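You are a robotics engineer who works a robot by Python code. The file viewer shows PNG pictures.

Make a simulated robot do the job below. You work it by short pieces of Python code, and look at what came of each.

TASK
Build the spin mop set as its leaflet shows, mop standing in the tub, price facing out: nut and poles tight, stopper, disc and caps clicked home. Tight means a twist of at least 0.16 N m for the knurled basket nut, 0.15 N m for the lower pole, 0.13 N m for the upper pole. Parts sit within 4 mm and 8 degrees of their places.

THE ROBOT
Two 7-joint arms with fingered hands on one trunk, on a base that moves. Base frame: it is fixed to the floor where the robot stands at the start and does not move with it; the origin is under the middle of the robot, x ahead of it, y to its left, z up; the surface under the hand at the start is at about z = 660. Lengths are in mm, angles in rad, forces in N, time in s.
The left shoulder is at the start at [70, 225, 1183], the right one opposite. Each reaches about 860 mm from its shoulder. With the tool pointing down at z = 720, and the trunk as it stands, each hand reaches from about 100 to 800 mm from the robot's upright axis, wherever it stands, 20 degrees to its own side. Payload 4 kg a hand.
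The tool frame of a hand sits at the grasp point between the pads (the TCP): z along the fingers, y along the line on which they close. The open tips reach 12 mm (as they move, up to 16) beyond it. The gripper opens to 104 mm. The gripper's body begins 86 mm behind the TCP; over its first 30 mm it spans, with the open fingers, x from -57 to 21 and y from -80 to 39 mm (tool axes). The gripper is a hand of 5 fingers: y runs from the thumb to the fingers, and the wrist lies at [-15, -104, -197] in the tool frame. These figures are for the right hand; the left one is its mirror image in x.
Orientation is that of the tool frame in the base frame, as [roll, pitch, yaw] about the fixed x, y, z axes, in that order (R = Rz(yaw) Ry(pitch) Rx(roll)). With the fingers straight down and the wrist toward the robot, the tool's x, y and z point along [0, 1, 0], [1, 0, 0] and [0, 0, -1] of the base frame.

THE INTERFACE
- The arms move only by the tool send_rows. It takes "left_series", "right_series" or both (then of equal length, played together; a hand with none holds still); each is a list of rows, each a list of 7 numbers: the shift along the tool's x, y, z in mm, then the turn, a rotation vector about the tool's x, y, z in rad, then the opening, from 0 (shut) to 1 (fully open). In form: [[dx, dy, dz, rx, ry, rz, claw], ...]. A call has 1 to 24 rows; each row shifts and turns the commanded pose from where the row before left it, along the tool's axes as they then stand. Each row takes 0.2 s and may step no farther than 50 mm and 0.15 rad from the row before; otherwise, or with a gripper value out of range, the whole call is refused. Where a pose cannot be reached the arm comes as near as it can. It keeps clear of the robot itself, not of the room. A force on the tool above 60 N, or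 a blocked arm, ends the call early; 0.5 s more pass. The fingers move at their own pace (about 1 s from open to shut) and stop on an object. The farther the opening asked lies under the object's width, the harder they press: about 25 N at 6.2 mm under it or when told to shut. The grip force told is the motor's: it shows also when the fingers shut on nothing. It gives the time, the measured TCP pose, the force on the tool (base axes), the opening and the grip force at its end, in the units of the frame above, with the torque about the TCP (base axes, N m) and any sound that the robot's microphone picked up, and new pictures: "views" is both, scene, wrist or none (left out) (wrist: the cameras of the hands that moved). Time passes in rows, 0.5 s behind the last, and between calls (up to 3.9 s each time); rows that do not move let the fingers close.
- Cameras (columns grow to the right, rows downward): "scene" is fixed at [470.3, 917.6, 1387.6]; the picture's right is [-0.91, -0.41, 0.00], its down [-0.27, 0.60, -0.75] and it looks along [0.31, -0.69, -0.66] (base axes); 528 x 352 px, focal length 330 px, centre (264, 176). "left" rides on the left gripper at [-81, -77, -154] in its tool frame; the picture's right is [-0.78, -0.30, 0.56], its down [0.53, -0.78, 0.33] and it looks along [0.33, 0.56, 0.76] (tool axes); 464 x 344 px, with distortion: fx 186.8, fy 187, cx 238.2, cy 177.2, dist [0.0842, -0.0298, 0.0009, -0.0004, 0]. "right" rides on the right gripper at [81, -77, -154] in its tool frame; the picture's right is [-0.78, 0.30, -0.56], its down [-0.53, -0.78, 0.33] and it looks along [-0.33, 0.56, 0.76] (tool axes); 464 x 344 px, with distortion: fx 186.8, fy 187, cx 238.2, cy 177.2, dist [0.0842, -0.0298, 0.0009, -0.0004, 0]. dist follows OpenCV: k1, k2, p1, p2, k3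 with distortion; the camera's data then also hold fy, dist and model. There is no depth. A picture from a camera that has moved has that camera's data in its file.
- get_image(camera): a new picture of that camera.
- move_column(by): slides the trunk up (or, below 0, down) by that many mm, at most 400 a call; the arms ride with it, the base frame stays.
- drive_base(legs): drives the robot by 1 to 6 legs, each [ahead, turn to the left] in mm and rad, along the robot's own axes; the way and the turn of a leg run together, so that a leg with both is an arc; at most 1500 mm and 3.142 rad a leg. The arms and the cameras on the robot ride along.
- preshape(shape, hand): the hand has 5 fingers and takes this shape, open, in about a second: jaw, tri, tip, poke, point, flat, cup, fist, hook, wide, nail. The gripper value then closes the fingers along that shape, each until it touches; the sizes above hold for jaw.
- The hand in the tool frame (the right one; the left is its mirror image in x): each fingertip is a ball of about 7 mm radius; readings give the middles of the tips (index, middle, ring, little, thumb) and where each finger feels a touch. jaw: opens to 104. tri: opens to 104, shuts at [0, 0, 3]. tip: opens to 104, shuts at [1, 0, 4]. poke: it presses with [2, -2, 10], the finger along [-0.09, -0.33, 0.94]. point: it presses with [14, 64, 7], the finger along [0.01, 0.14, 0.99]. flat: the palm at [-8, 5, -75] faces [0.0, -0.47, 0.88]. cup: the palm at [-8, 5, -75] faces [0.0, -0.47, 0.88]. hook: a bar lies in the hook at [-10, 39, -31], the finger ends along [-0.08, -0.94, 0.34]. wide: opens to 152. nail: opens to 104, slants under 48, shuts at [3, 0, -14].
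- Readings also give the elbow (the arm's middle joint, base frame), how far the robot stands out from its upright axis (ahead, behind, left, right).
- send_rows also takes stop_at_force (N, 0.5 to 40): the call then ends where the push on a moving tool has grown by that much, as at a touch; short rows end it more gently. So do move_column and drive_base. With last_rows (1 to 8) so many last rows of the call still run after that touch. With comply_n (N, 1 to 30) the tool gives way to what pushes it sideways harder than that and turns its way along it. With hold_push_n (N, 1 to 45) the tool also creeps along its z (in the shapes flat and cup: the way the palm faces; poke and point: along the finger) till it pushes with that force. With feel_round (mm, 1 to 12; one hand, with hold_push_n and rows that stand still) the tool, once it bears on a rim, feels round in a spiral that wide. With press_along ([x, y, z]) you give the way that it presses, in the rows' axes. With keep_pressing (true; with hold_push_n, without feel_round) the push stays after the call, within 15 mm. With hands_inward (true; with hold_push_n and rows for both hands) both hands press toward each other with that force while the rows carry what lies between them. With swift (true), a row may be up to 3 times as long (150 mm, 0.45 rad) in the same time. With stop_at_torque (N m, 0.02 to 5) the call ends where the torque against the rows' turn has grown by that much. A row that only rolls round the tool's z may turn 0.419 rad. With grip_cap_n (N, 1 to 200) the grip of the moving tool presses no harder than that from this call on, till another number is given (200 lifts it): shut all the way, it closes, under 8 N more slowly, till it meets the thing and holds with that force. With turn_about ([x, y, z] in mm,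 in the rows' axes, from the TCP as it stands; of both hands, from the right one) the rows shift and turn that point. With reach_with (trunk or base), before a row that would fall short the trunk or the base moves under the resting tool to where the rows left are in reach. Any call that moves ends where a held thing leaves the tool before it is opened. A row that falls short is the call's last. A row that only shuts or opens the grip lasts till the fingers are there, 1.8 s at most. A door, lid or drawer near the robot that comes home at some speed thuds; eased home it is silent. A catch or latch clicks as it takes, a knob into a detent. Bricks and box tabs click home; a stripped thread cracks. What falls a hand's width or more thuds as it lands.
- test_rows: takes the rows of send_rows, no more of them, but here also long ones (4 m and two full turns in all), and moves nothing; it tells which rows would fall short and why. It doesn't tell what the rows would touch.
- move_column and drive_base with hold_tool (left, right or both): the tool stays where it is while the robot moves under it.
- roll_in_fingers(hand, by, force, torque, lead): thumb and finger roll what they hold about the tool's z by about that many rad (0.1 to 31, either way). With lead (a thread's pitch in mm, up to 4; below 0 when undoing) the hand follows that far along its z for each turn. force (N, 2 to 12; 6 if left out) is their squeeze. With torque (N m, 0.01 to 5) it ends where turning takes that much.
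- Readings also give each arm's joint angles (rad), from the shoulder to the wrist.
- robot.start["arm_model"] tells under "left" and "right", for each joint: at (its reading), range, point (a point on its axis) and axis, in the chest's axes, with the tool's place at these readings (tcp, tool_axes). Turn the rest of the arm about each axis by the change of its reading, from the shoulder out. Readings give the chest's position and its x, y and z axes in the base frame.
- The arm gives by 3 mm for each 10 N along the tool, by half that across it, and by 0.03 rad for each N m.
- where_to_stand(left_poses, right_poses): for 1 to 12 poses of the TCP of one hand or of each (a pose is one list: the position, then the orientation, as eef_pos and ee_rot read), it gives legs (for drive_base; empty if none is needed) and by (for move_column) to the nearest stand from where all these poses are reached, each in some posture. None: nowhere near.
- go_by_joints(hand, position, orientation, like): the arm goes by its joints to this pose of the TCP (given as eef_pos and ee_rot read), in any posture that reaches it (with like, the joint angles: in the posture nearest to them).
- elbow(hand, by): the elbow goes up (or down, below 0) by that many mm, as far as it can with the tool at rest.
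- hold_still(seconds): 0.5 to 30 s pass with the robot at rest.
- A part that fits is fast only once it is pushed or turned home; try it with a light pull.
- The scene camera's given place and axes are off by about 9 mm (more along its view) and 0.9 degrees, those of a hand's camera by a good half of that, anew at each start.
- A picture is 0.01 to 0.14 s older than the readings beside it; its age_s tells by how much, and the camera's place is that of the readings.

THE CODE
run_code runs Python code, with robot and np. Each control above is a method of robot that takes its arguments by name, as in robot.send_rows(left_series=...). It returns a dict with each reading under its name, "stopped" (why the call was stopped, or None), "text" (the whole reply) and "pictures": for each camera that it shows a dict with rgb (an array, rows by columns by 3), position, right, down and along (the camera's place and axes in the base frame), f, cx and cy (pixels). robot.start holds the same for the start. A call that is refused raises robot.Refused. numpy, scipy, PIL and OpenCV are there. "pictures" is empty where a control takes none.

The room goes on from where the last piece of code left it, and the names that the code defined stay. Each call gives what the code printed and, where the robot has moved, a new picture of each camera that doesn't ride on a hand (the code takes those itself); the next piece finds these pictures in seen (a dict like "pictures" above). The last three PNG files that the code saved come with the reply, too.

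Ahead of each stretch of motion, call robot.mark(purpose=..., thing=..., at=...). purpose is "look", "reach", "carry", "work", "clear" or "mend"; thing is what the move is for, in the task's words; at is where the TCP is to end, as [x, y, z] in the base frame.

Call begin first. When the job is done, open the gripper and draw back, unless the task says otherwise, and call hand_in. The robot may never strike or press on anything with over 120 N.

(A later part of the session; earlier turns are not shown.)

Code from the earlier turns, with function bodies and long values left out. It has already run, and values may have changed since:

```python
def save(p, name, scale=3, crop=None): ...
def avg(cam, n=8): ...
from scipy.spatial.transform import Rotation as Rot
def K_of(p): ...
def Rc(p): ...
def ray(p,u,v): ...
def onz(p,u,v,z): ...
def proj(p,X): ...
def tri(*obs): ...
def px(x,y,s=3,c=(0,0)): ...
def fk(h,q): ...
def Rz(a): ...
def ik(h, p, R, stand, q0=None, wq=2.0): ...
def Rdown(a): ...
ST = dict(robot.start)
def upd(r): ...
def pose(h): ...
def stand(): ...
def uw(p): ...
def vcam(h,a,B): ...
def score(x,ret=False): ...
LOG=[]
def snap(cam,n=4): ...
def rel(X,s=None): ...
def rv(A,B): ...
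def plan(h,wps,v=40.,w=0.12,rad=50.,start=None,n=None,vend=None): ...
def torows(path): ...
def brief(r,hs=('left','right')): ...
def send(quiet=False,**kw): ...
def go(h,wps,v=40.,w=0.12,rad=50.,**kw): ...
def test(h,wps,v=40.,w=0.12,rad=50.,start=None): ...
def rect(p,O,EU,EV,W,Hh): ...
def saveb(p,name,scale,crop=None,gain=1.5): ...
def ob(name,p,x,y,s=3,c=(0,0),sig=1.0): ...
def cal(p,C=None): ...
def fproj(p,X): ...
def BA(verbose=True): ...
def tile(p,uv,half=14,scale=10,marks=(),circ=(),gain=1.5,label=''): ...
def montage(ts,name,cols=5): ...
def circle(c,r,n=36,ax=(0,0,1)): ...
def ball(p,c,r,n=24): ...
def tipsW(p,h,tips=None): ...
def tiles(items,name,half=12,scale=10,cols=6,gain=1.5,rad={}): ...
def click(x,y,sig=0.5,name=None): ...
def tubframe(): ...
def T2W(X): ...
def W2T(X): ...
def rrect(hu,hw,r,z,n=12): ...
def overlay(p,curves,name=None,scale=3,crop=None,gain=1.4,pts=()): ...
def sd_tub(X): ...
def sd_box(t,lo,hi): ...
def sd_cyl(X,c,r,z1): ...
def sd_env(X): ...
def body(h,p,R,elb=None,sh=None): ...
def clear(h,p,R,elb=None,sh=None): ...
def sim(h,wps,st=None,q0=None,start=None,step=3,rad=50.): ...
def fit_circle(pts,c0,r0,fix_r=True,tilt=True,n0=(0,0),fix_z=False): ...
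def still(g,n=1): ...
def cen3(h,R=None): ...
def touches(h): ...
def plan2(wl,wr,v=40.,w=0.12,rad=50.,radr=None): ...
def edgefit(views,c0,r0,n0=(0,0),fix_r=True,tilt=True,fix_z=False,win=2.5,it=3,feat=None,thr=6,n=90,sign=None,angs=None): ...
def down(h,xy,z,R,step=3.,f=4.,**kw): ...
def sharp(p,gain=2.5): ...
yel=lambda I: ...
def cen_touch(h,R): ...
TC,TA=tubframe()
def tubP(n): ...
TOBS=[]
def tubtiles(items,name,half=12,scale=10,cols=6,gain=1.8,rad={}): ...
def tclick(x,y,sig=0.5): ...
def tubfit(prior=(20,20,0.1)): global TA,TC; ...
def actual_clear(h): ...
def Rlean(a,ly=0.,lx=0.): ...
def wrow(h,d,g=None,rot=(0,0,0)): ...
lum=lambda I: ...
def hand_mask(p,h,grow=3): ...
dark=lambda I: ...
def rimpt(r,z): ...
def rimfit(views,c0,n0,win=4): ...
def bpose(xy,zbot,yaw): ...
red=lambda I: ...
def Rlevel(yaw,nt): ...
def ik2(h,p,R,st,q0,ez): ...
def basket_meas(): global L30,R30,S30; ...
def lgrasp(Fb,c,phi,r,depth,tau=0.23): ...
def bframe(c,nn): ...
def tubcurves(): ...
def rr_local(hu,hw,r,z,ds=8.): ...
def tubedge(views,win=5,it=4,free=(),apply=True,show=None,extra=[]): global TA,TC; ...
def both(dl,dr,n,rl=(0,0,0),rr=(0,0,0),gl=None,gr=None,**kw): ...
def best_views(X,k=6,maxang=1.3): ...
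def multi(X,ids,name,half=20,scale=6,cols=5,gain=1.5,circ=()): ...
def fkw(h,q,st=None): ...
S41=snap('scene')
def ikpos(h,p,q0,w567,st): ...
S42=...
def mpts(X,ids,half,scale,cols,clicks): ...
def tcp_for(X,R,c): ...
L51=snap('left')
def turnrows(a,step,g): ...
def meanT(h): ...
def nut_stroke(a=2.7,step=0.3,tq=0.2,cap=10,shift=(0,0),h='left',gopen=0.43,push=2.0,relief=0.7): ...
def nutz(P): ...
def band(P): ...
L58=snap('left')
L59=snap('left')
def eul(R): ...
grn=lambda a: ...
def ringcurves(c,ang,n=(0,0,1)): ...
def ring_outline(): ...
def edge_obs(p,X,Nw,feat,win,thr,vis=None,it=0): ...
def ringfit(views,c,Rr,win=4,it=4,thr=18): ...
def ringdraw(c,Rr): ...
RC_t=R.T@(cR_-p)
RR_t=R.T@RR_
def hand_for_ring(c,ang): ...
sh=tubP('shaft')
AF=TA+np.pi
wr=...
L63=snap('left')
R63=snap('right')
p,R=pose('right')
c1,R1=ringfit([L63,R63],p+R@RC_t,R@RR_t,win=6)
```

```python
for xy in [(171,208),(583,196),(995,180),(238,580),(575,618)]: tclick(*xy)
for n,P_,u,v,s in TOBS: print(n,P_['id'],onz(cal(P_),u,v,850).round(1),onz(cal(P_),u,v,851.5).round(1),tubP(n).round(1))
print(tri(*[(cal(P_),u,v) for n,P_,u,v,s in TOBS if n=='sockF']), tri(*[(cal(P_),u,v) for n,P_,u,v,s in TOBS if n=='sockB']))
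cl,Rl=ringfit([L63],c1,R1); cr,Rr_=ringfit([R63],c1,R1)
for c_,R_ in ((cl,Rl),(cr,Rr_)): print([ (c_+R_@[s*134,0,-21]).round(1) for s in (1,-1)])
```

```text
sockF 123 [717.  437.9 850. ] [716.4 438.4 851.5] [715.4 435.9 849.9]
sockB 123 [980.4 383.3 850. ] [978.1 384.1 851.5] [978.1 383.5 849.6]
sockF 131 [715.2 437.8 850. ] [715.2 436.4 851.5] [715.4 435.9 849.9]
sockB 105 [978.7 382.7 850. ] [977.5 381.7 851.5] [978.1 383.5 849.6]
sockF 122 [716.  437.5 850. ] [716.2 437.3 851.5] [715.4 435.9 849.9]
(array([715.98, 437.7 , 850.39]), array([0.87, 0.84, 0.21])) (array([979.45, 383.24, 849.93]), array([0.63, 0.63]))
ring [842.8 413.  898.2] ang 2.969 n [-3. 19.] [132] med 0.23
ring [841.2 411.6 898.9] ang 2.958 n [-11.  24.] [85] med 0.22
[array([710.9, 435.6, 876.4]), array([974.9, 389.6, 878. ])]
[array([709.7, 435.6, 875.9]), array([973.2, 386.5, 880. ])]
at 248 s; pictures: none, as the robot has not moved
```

```python
p,R=pose('right')
Rm=Rot.from_matrix([Rl,Rr_]).mean(weights=[2,1]).as_matrix(); cm=cl.copy()
RC_t=R.T@(cm-p); RR_t=R.T@Rm
CT=np.array([848.5,410.6,0]); AF=2.935
r=go('right',[hand_for_ring(CT+[0,0,876],AF)],v=10,w=0.03)
L64=snap('left'); R64=snap('right'); hand_mask(R64,'right'); hand_mask(L64,'left'); p,R=pose('right')
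cl,Rl=ringfit([L64],p+R@RC_t,R@RR_t); cr,Rr_=ringfit([R64],p+R@RC_t,R@RR_t)
for c_,R_ in ((cl,Rl),(cr,Rr_)): print([ (c_+R_@[s*134.3,0,-21]).round(1) for s in (1,-1)])
SK=[np.array([717,437.9,850]),np.array([980.2,383.3,850])]
overlay(L64,ringdraw(cl,Rl)+[np.vstack([circle(s_,r_,16) for s_ in SK for r_ in (6.6,9.6)])],'a.png',6,gain=1.3,crop=(190,20,410,200))
overlay(R64,ringdraw(cr,Rr_)+[np.vstack([circle(s_,r_,16) for s_ in SK for r_ in (6.6,9.6)])],'b.png',16,gain=1.5,crop=(120,60,190,130))
```

```text
t=248.8 stopped=None
 right p=[827.7 315.7 876.4] yaw=1.253 z=[0.033, 0.099, -0.995] F=[0.2, 0.1, -0.8] T=[-0.09, 0.04, 0.0] gap=22.8 gf=24.7 elbow=[651.3, -78.5, 1041.4] q=[0.71, -0.02, -1.12, 1.36, 0.75, -0.96, -0.19]
 right_touch: [[6.8, 14.0, 4.1], [-10.3, 14.7, 2.8], -, -, [-0.6, -15.1, 2.9]] | right joints allow a turn about the tool's z of: [0.698, -1.047]
ring [853.9 408.8 877.1] ang 2.887 n [-5. -9.] [139] med 0.23
ring [851.7 408.3 876.4] ang 2.874 n [-12.   1.] [84] med 0.22
[array([724. , 442.8, 855.8]), array([984. , 375.2, 856.4])]
[array([722.4, 443.8, 853.9]), array([981.4, 372.7, 857. ])]
at 249 s; pictures: scene, a.png, b.png
```

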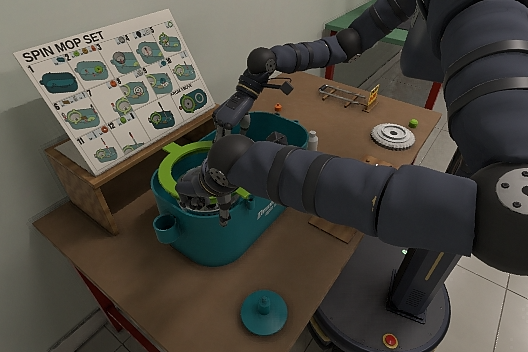

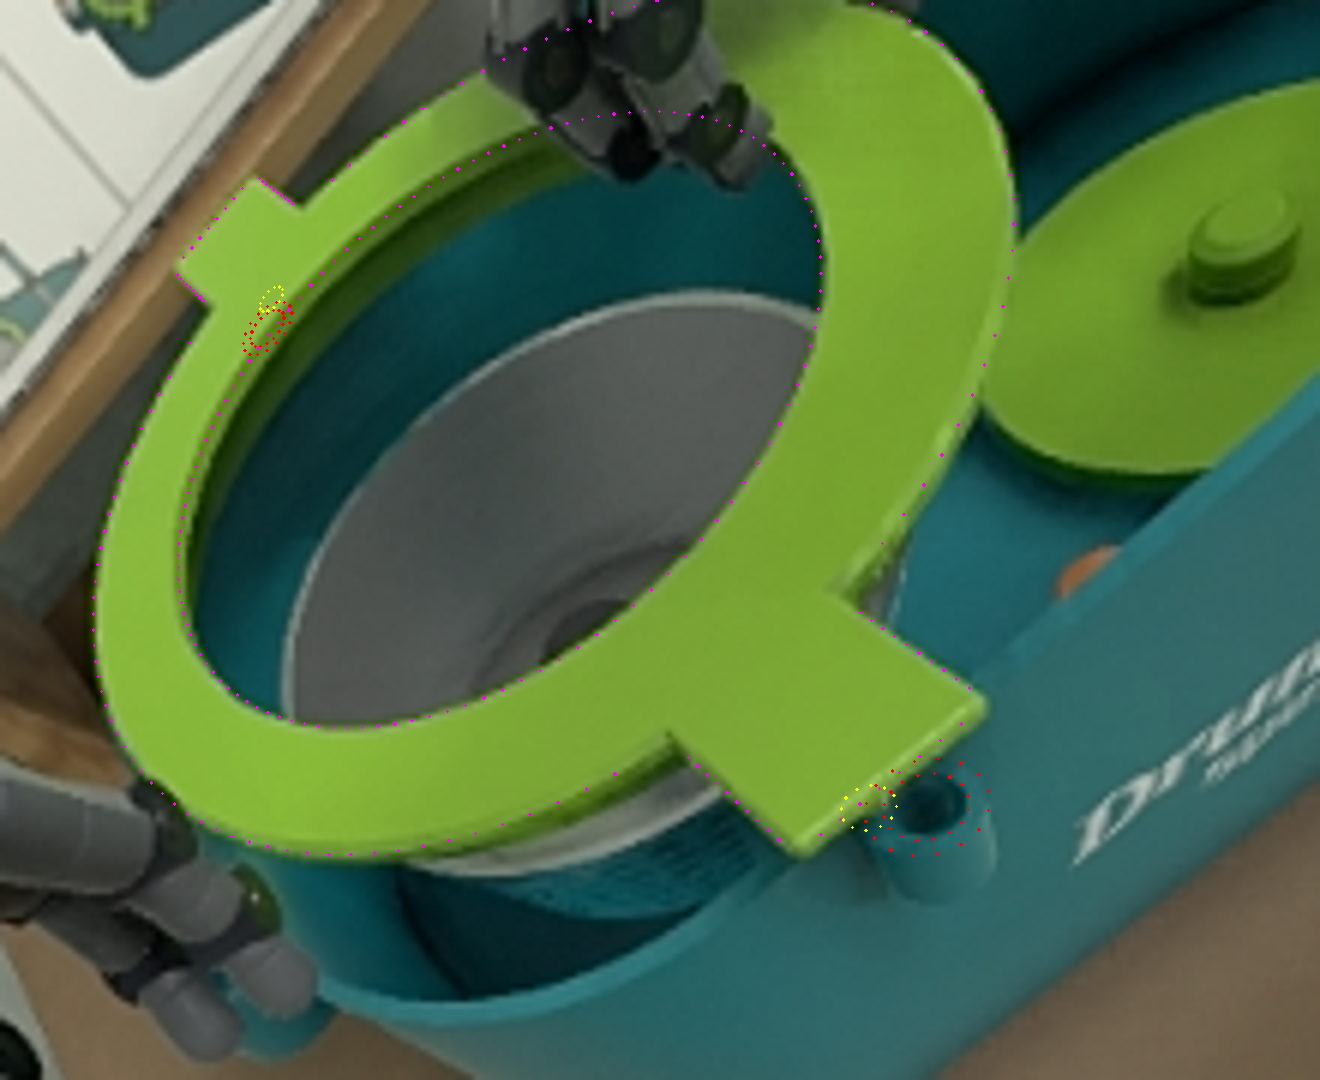

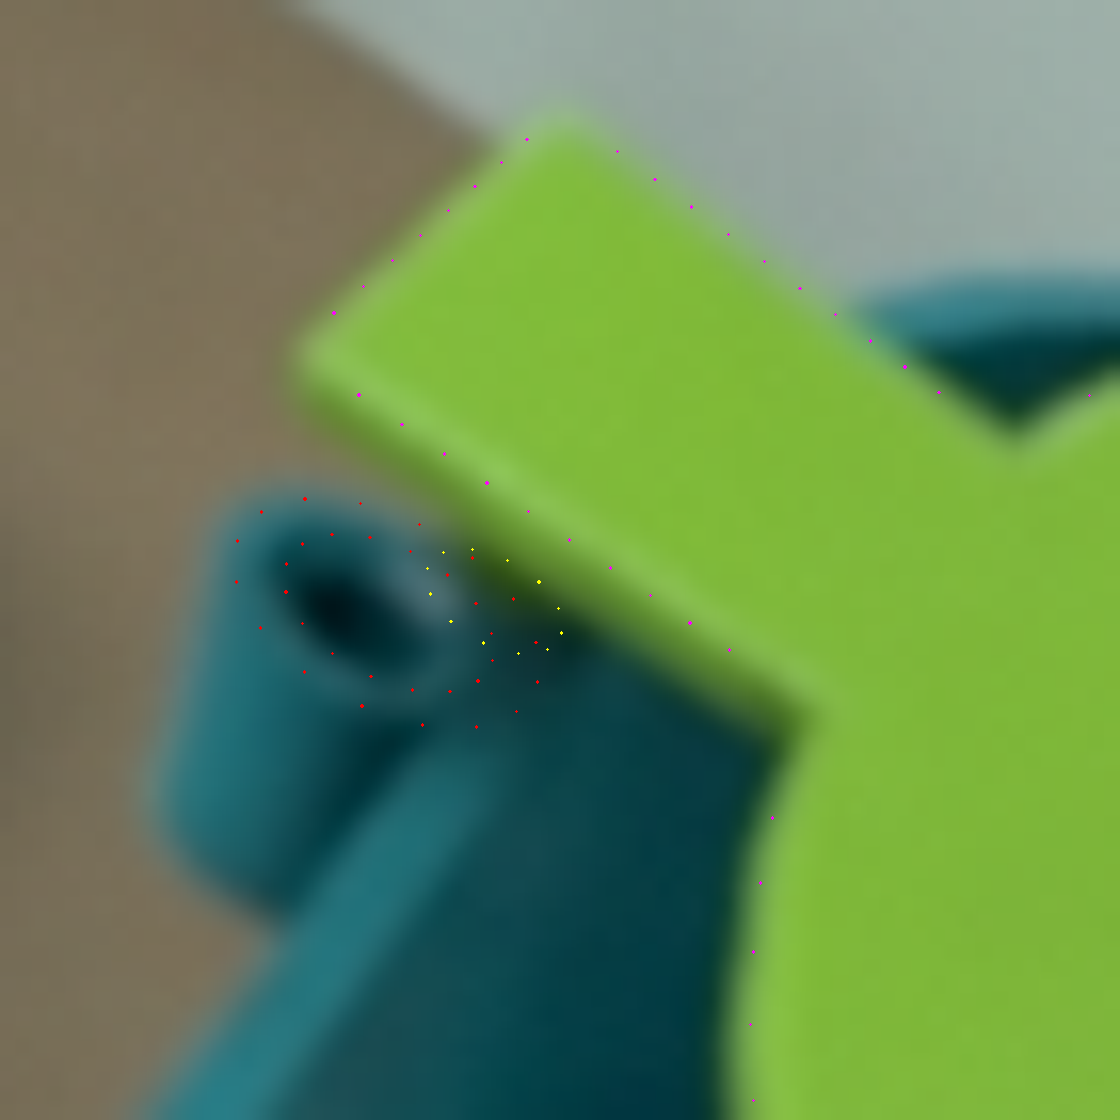

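```python
for k in range(5):
    P=snap('left',1); hand_mask(P,'left'); print(ST['time_s'],end=' '); cl,Rl=ringfit([P],cl,Rl,win=8,it=5)
    r=upd(robot.hold_still(seconds=0.5)); print('   ',ST['right_fingertips'][0],ST['right_fingertips'][1],ST['right_fingertips'][4],ST['right_grasp_force'])
```

```text
248.8 ring [854.  408.7 877. ] ang 2.887 n [-5. -9.] [139] med 0.25
    [7.6, 16.8, 4.4] [-8.3, 20.4, 2.5] [-1.0, -19.9, 1.8] 25.2
249.3 ring [849.6 409.7 876.8] ang 2.934 n [-11.  -5.] [138] med 0.23
    [7.6, 16.8, 4.4] [-8.3, 20.4, 2.5] [-1.0, -19.9, 1.8] 25.3
249.8 ring [849.6 409.8 876.9] ang 2.934 n [-11.  -5.] [138] med 0.24
    [7.6, 16.8, 4.4] [-8.3, 20.4, 2.5] [-1.0, -19.9, 1.8] 25.0
250.3 ring [849.6 409.8 876.9] ang 2.934 n [-11.  -5.] [138] med 0.19
    [7.6, 16.8, 4.4] [-8.3, 20.4, 2.5] [-1.0, -19.9, 1.8] 25.2
250.8 ring [849.6 409.9 876.9] ang 2.934 n [-11.  -6.] [138] med 0.23
    [7.6, 16.8, 4.4] [-8.3, 20.4, 2.5] [-1.0, -19.9, 1.8] 24.9
at 251 s; pictures: scene
```

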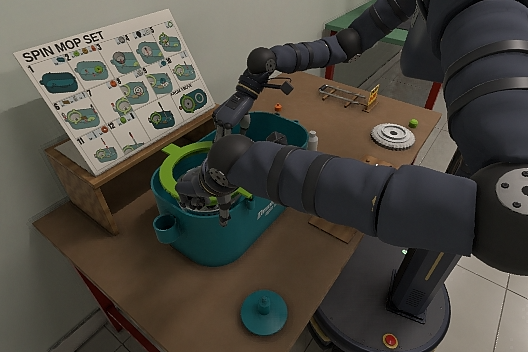

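```python
robot.mark(purpose='carry',thing='green ring',at=[827,316,856])
rows=[wrow('right',[-0.3,0.25,-0.5]),wrow('right',[-0.4,0.3,-1.0]),wrow('right',[-0.3,0.25,-1.2])]+[wrow('right',[0,0,-1.5])]*4+[wrow('right',[0,0,-2])]*7
r=send(right=rows,stop_at_force=3.0)
L65=snap('left'); R65=snap('right'); hand_mask(R65,'right'); hand_mask(L65,'left'); p,R=pose('right')
cl,Rl=ringfit([L65],p+R@RC_t,R@RR_t,win=6); cr,Rr_=ringfit([R65],cl,Rl)
for c_,R_ in ((cl,Rl),(cr,Rr_)): print([ (c_+R_@[s*134.3,0,-5]).round(1) for s in (1,-1)])
overlay(L65,ringdraw(cl,Rl)+[np.vstack([circle(s_,r_,16) for s_ in SK for r_ in (6.6,9.6)])],'a.png',6,gain=1.3,crop=(190,20,410,200))
saveb(R65,'b.png',14,gain=1.5,crop=(110,55,190,135))
```

```text
t=254.6 stopped=None
 right p=[827.3 316.2 853.3] yaw=1.253 z=[0.033, 0.101, -0.994] F=[0.6, -0.1, 0.6] T=[-0.02, -0.01, -0.01] gap=22.2 gf=25.4 elbow=[647.2, -74.0, 1035.2] q=[0.69, -0.03, -1.13, 1.3, 0.75, -0.9, -0.22]
 right_touch: [[7.6, 13.2, 4.1], [-9.4, 14.9, 2.5], -, -, [-0.4, -15.7, 2.8]] | right joints allow a turn about the tool's z of: [0.698, -1.047]
ring [848.  410.7 856.3] ang 2.939 n [-13. -30.] [121] med 0.22
ring [846.3 410.  856.2] ang 2.927 n [-19. -28.] [85] med 0.15
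[array([716.5, 437.9, 850.5]), array([979.6, 383.8, 852.2])]
[array([715.2, 438.8, 849.5]), array([977.6, 381.6, 852.9])]
at 255 s; pictures: scene, a.png, b.png
```

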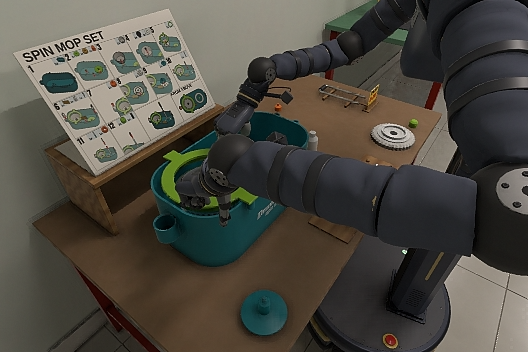

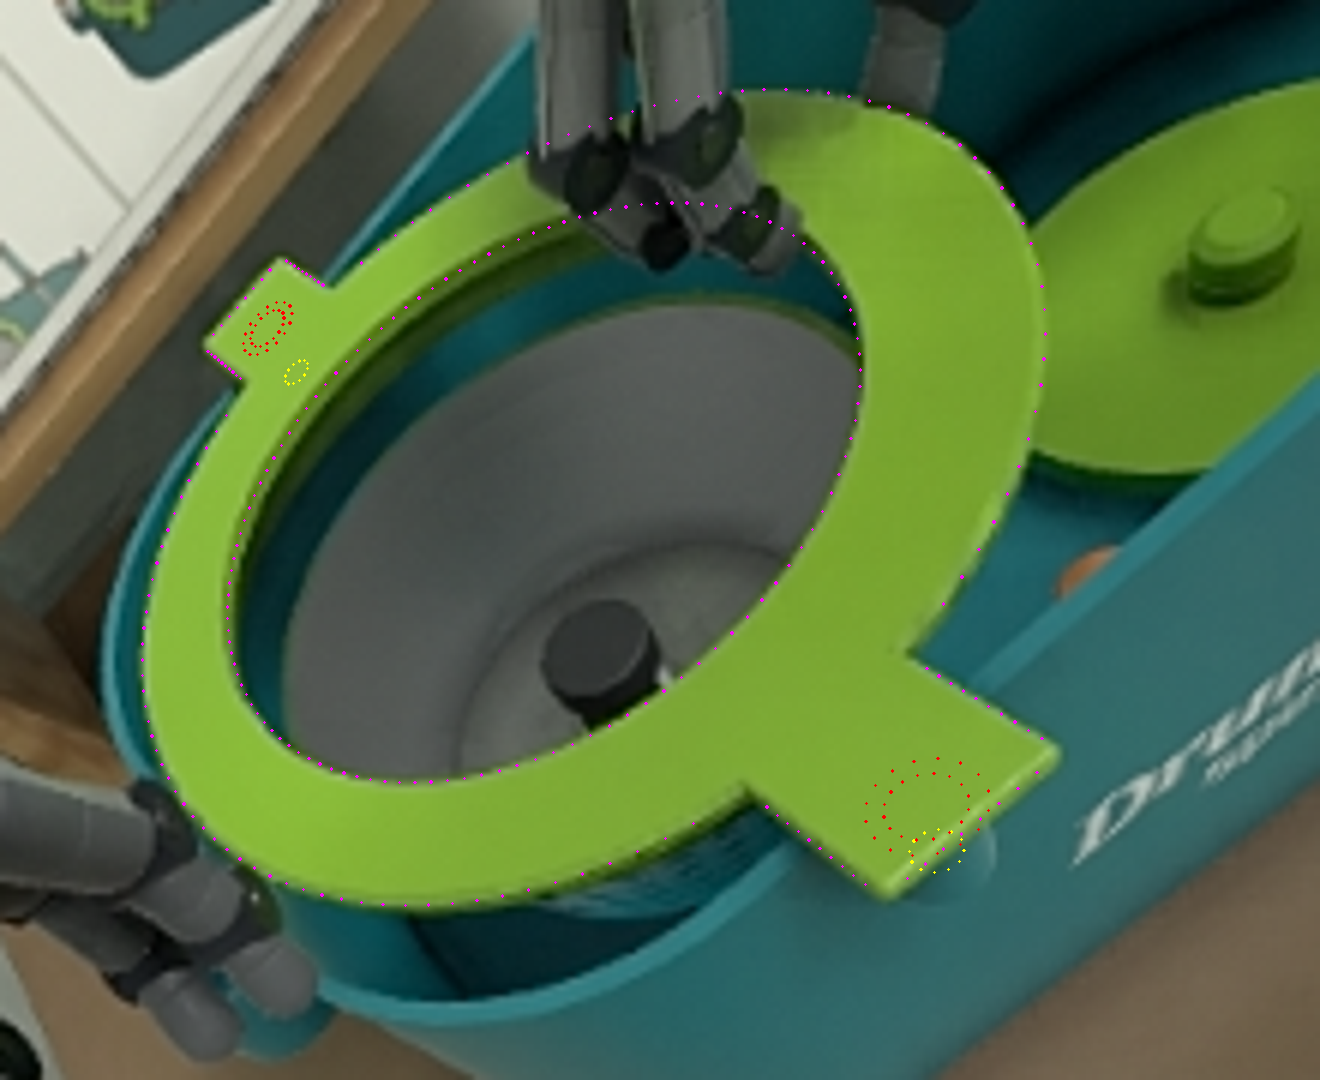

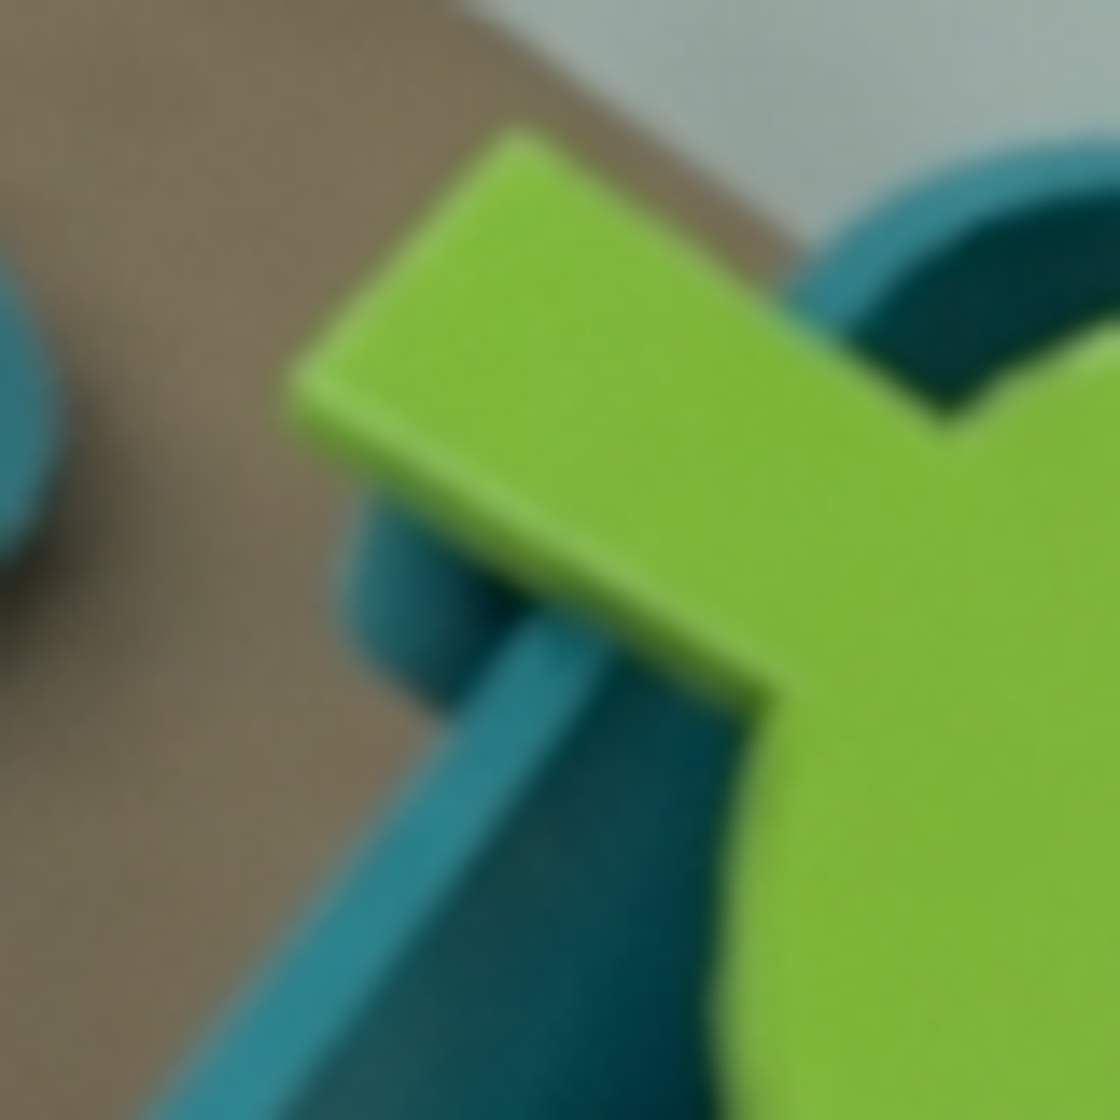

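```python
CD=np.array([569,-446,710.])
v=best_views(CD,14,1.6); print(v)
ids=[a[1] for a in v][:12]
multi(CD,ids,'a.png',half=45,scale=4,cols=4,gain=1.2)
SL=T2W([-128,-12,830]); v2=best_views(SL,40,1.6); print(v2)
ids2=[a[1] for a in v2][:24]
multi(SL,ids2,'b.png',half=60,scale=2,cols=6,gain=1.6)
```

```text
[(np.float64(1.94), 127, 'right'), (np.float64(1.96), 93, 'right'), (np.float64(2.02), 128, 'right'), (np.float64(2.12), 126, 'right'), (np.float64(2.2), 104, 'left'), (np.float64(2.24), 103, 'left'), (np.float64(2.62), 96, 'left'), (np.float64(2.69), 97, 'left'), (np.float64(2.75), 92, 'left'), (np.float64(3.21), 2, 'right'), (np.float64(4.15), 20, 'left'), (np.float64(4.16), 21, 'left'), (np.float64(4.27), 17, 'left'), (np.float64(4.28), 22, 'left')]
[(np.float64(0.59), 45, 'right'), (np.float64(0.63), 44, 'right'), (np.float64(0.85), 41, 'right'), (np.float64(0.86), 85, 'right'), (np.float64(0.87), 63, 'right'), (np.float64(0.87), 66, 'right'), (np.float64(0.87), 73, 'right'), (np.float64(0.87), 75, 'right'), (np.float64(0.87), 82, 'right'), (np.float64(0.88), 70, 'right'), (np.float64(0.88), 77, 'right'), (np.float64(0.88), 79, 'right'), (np.float64(0.89), 15, 'left'), (np.float64(0.91), 60, 'right'), (np.float64(1.0), 141, 'right'), (np.float64(1.12), 134, 'right'), (np.float64(1.2), 90, 'right'), (np.float64(1.25), 131, 'right'), (np.float64(1.27), 57, 'right'), (np.float64(1.34), 13, 'left'), (np.float64(1.39), 11, 'left'), (np.float64(1.66), 123, 'left'), (np.float64(1.66), 130, 'left'), (np.float64(1.66), 133, 'left'), (np.float64(1.66), 135, 'left'), (np.float64(1.66), 136, 'left'), (np.float64(1.66), 137, 'left'), (np.float64(1.66), 138, 'left'), (np.float64(1.66), 139, 'left'), (np.float64(1.66), 140, 'left'), (np.float64(1.68), 4, 'left'), (np.float64(1.7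), 76, 'left'), (np.float64(1.71), 78, 'left'), (np.float64(1.75), 69, 'left'), (np.float64(1.75), 72, 'left'), (np.float64(1.75), 74, 'left'), (np.float64(1.76), 5, 'right'), (np.float64(1.83), 89, 'left'), (np.float64(1.91), 25, 'left'), (np.float64(1.91), 31, 'left')]
at 255 s; pictures: a.png, b.png
```

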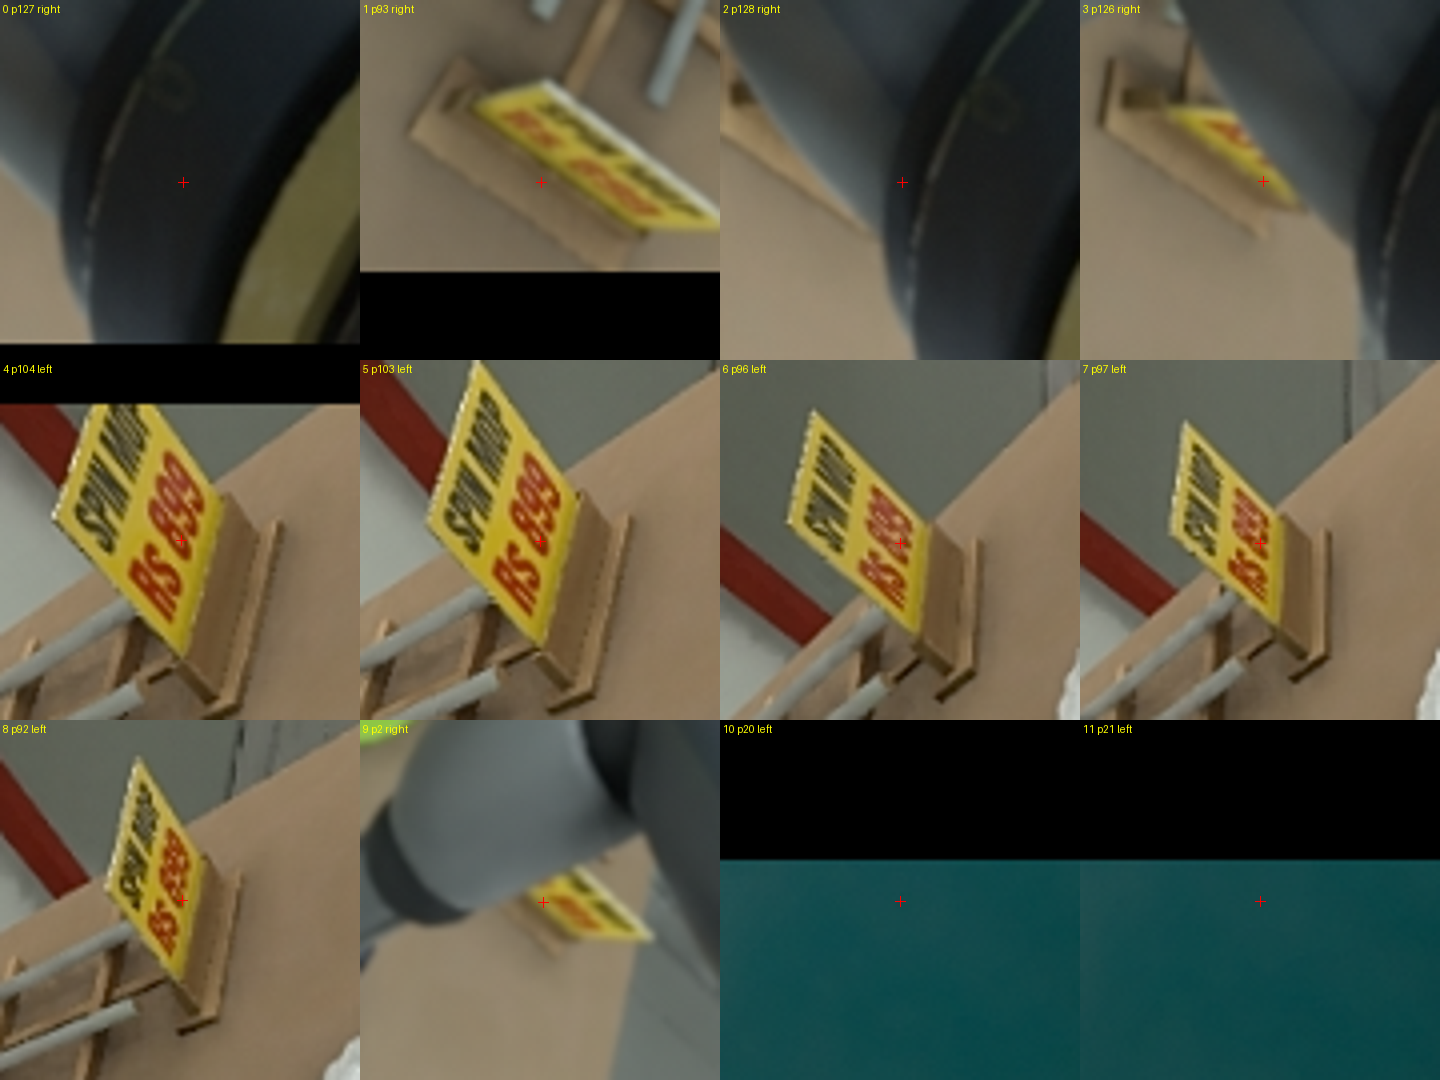

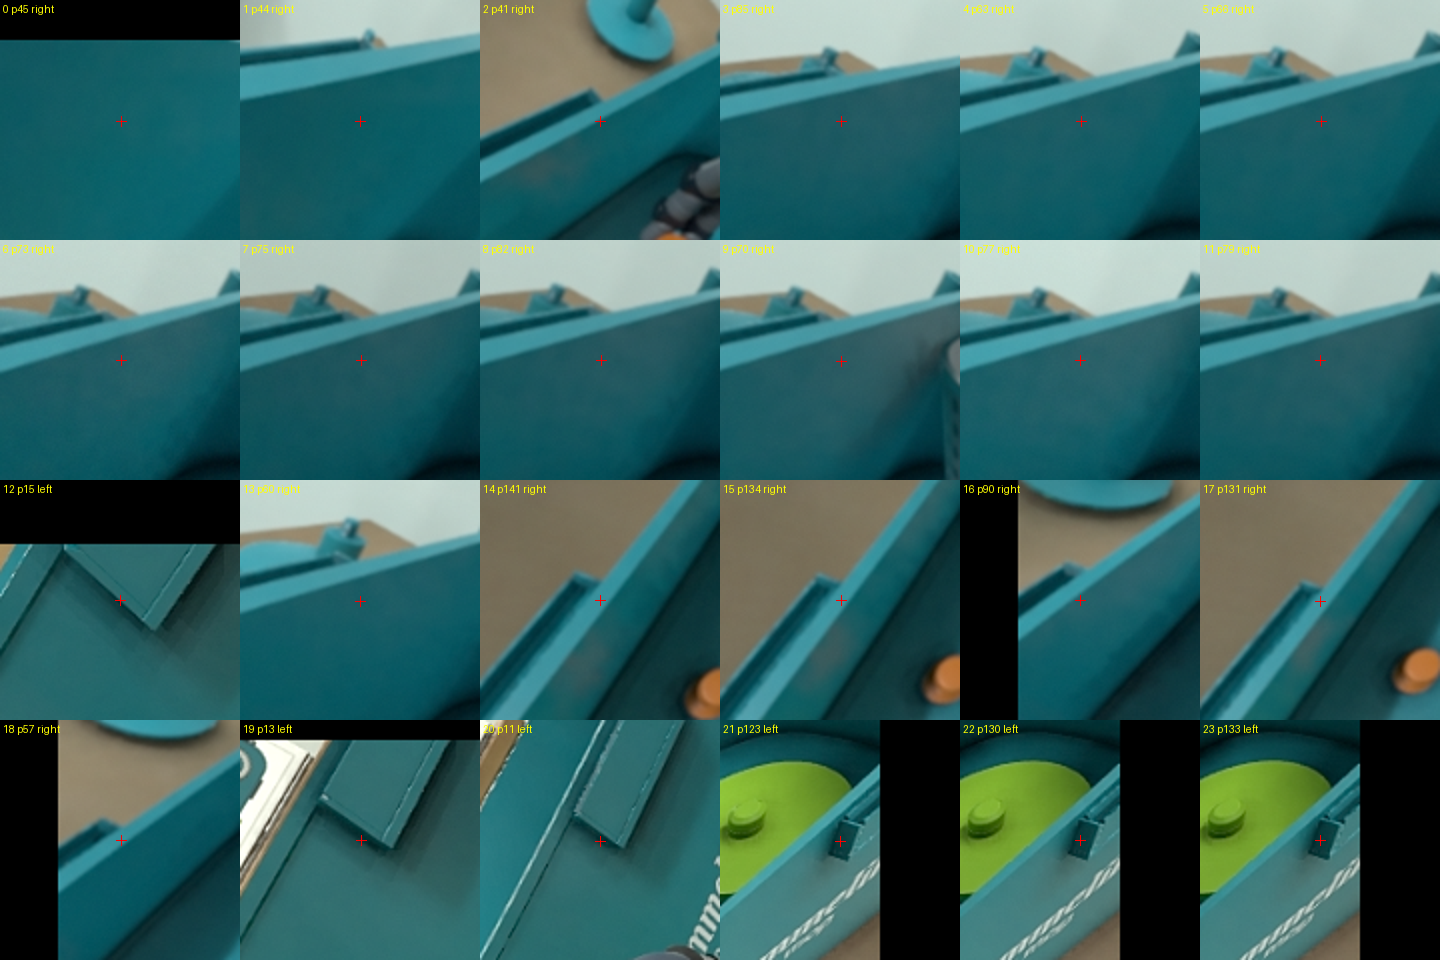

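```python
M=lambda cl_: mpts(CD,ids,45,4,4,cl_)
TLc=tri(*M([(546,81),(54,516),(428,521),(789,522),(1170,533),(106,886)])); print('TL',TLc)
TRc=tri(*M([(476,357+4),(813,409),(1186,421),(137,757),(654,937)])); print('TR',TRc)
BLc=tri(*M([(476,104),(183,657),(541,648),(917,634),(1277,625),(179,979)])); print('BL',BLc)
BRc=tri(*M([(641,231),(224,494),(583,491),(931,522),(1284,518),(204,855)])); print('BR',BRc)
saveb(L59,'a.png',16,crop=(410,30,464,95),gain=1.8)
saveb(R65,'b.png',8,crop=(0,130,140,300),gain=2.0)
saveb(LOG[11],'c.png',6,crop=(170,0,370,160),gain=1.8)
print(fproj(cal(LOG[11]),SL),fproj(cal(R65),SL))
```

```text
TL (array([ 588.34, -418.11,  752.17]), array([1.02, 0.66, 1.08, 0.26, 0.96, 1.63]))
TR (array([ 570.22, -507.26,  752.08]), array([1.14, 1.1 , 1.45, 0.59, 0.76]))
BL (array([ 587.7 , -418.97,  687.93]), array([0.32, 1.36, 0.72, 0.91, 0.89, 2.11]))
BR (array([ 566.31, -505.45,  689.48]), array([1.21, 1.48, 1.44, 0.14, 1.58, 1.68]))
[[135.61  88.48]] [[ 80.54 191.61]]
at 255 s; pictures: a.png, b.png, c.png
```

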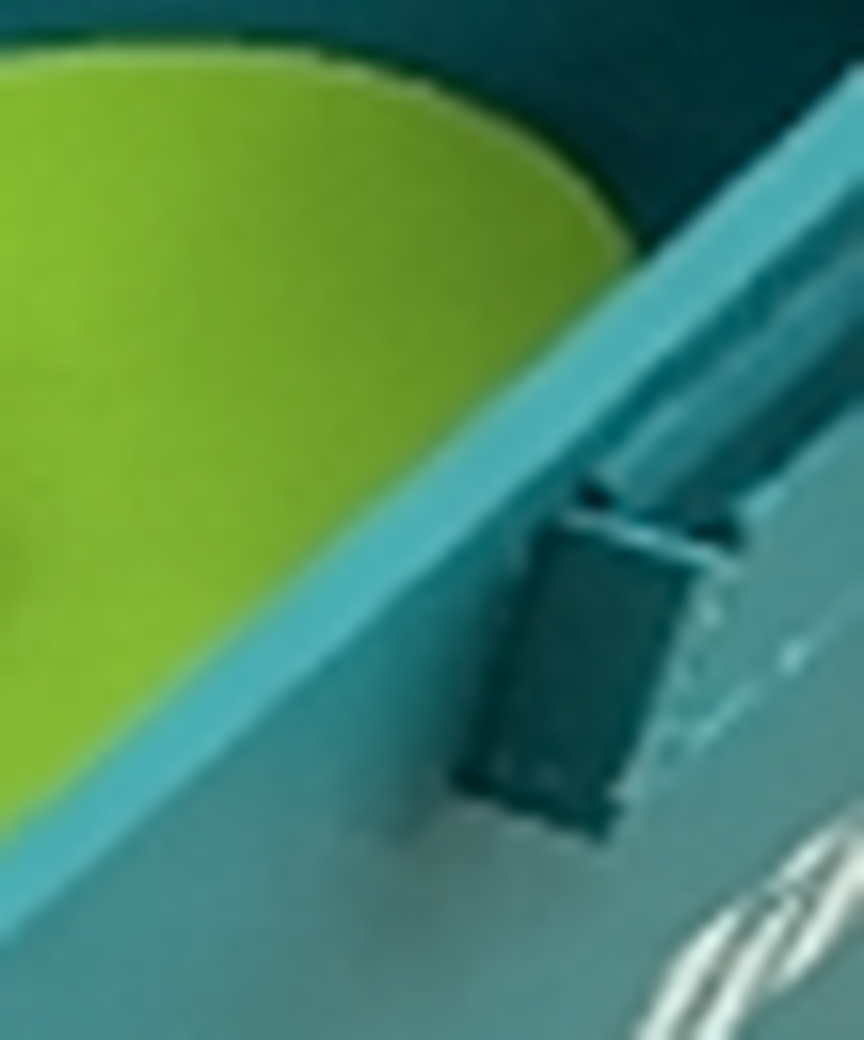

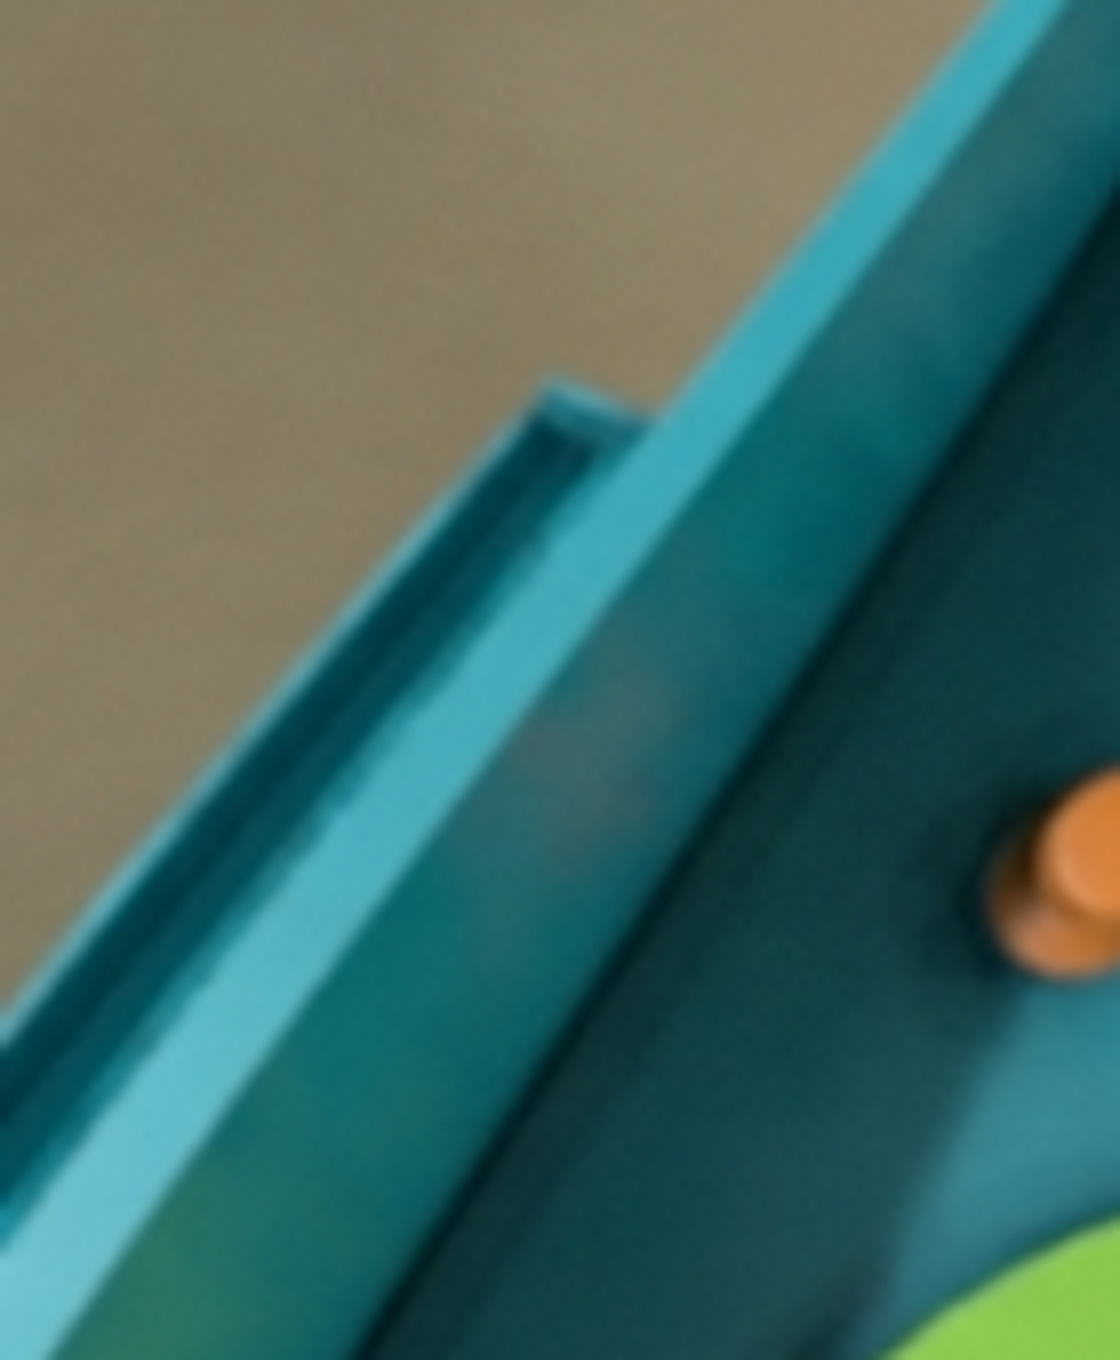

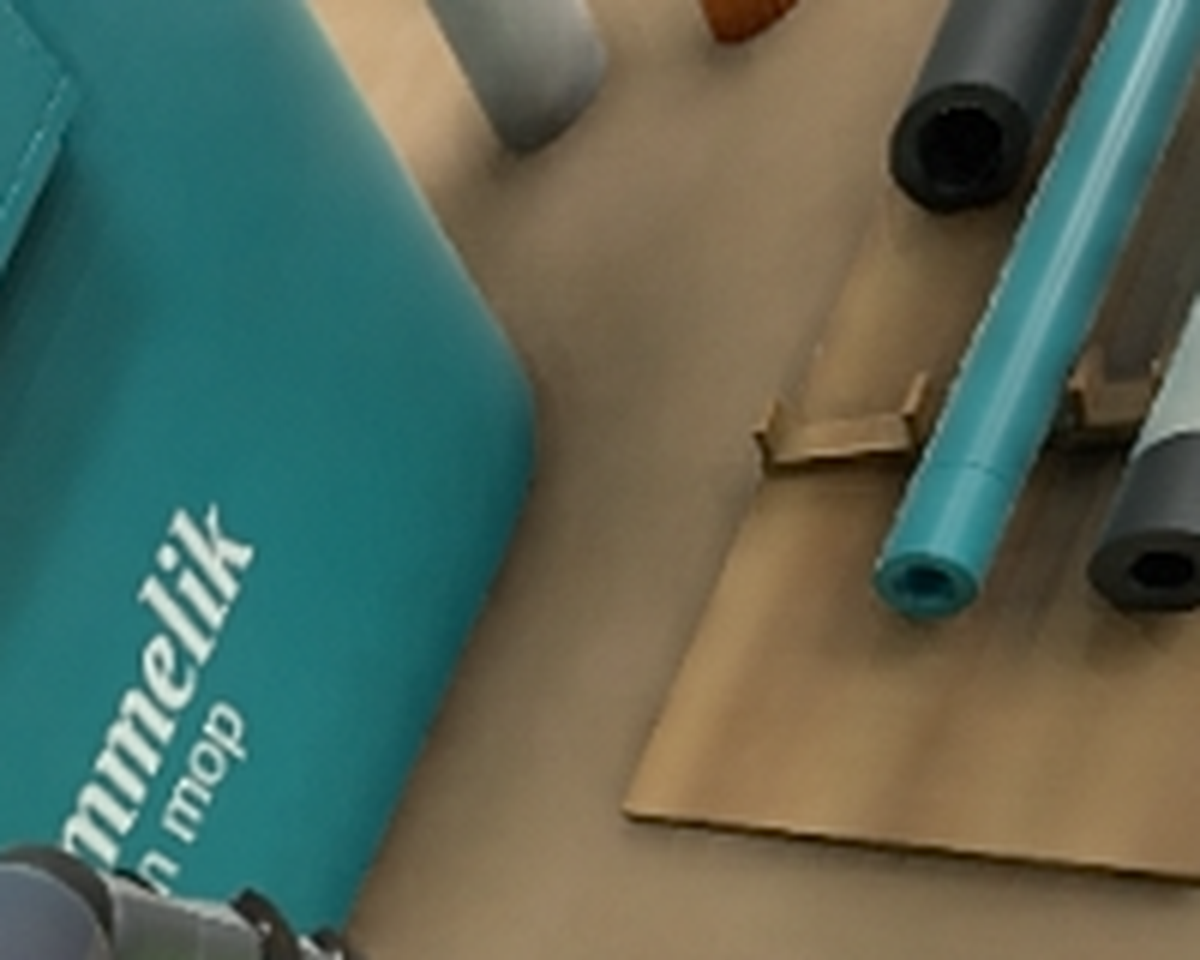

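```python
A=tri((cal(R65),*px(548,378,8,(0,130))),(cal(L59),*px(742,562,16,(410,30)))); print(A,W2T(A[0]))
zs=A[0][2]
for nm,(x,y) in dict(out2=(0,1010),slitend=(580,445),slit2=(0,1130),slit_in=(595,455),slit_in2=(0,1195),slit_out2=(0,1095),rimout=(655,418),rimout2=(0,1255)).items():
    print(nm,[W2T(onz(cal(R65),*px(x,y,8,(0,130)),z)).round(1) for z in (850,zs,zs-6)])
for nm,(x,y) in dict(top_in=(565,515),bot_out=(608,840),bot_in=(450,785)).items():
    q=cal(L59); o_=q['position']; d=onz(q,*px(x,y,16,(410,30)),800)-o_; o_t=W2T(o_); d_t=W2T(o_+d)-o_t; t=(W2T(A[0])[1]-o_t[1])/d_t[1]; print(nm,(o_t+t*d_t).round(1))
def box_t(u0,u1,w0,w1,z): return T2W(np.vstack([np.linspace(a,b,12) for a,b in (([u0,w0,z],[u1,w0,z]),([u1,w0,z],[u1,w1,z]),([u1,w1,z],[u0,w1,z]),([u0,w1,z],[u0,w0,z]))]))
SLc=T2W([-132,-57,zs])
v=[a for a in best_views(SLc,60,1.6) if a[1]>=78]; print([a[1] for a in v])
multi(SLc,[78,89,122,S42['id'],S41['id'],90],'a.png',half=40,scale=6,cols=3,gain=2.0,circ=[box_t(-139,-125,-107,-7,zs)])
```

```text
(array([689.77, 318.67, 845.03]), array([0.05, 0.05])) [-136.27  -10.55  845.03]
out2 [array([-135.5,  -62.4,  850. ]), array([-136.8,  -62. ,  845. ]), array([-138.2,  -61.6,  839. ])]
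slitend [array([-130.4,  -16.8,  850. ]), array([-131.5,  -15. ,  845. ]), array([-132.7,  -12.8,  839. ])]
slit2 [array([-131.6,  -68.5,  850. ]), array([-132.7,  -68.3,  845. ]), array([-134. ,  -68.1,  839. ])]
slit_in [array([-129.2,  -17.2,  850. ]), array([-130.2,  -15.4,  845. ]), array([-131.4,  -13.2,  839. ])]
slit_in2 [array([-129.5,  -71.7,  850. ]), array([-130.6,  -71.6,  845. ]), array([-131.8,  -71.6,  839. ])]
slit_out2 [array([-132.7,  -66.7,  850. ]), array([-133.9,  -66.5,  845. ]), array([-135.2,  -66.2,  839. ])]
rimout [array([-127.6,  -12.6,  850. ]), array([-128.5,  -10.6,  845. ]), array([-129.7,   -8.3,  839. ])]
rimout2 [array([-127.7,  -74.6,  850. ]), array([-128.7,  -74.6,  845. ]), array([-129.8,  -74.7,  839. ])]
top_in [-126.8  -10.6  844.9]
bot_out [-134.8  -10.6  820.7]
bot_in [-125.3  -10.6  821.2]
[82, 79, 141, 134, 131, 78, 80, 83, 91, 94]
at 255 s; pictures: a.png
```

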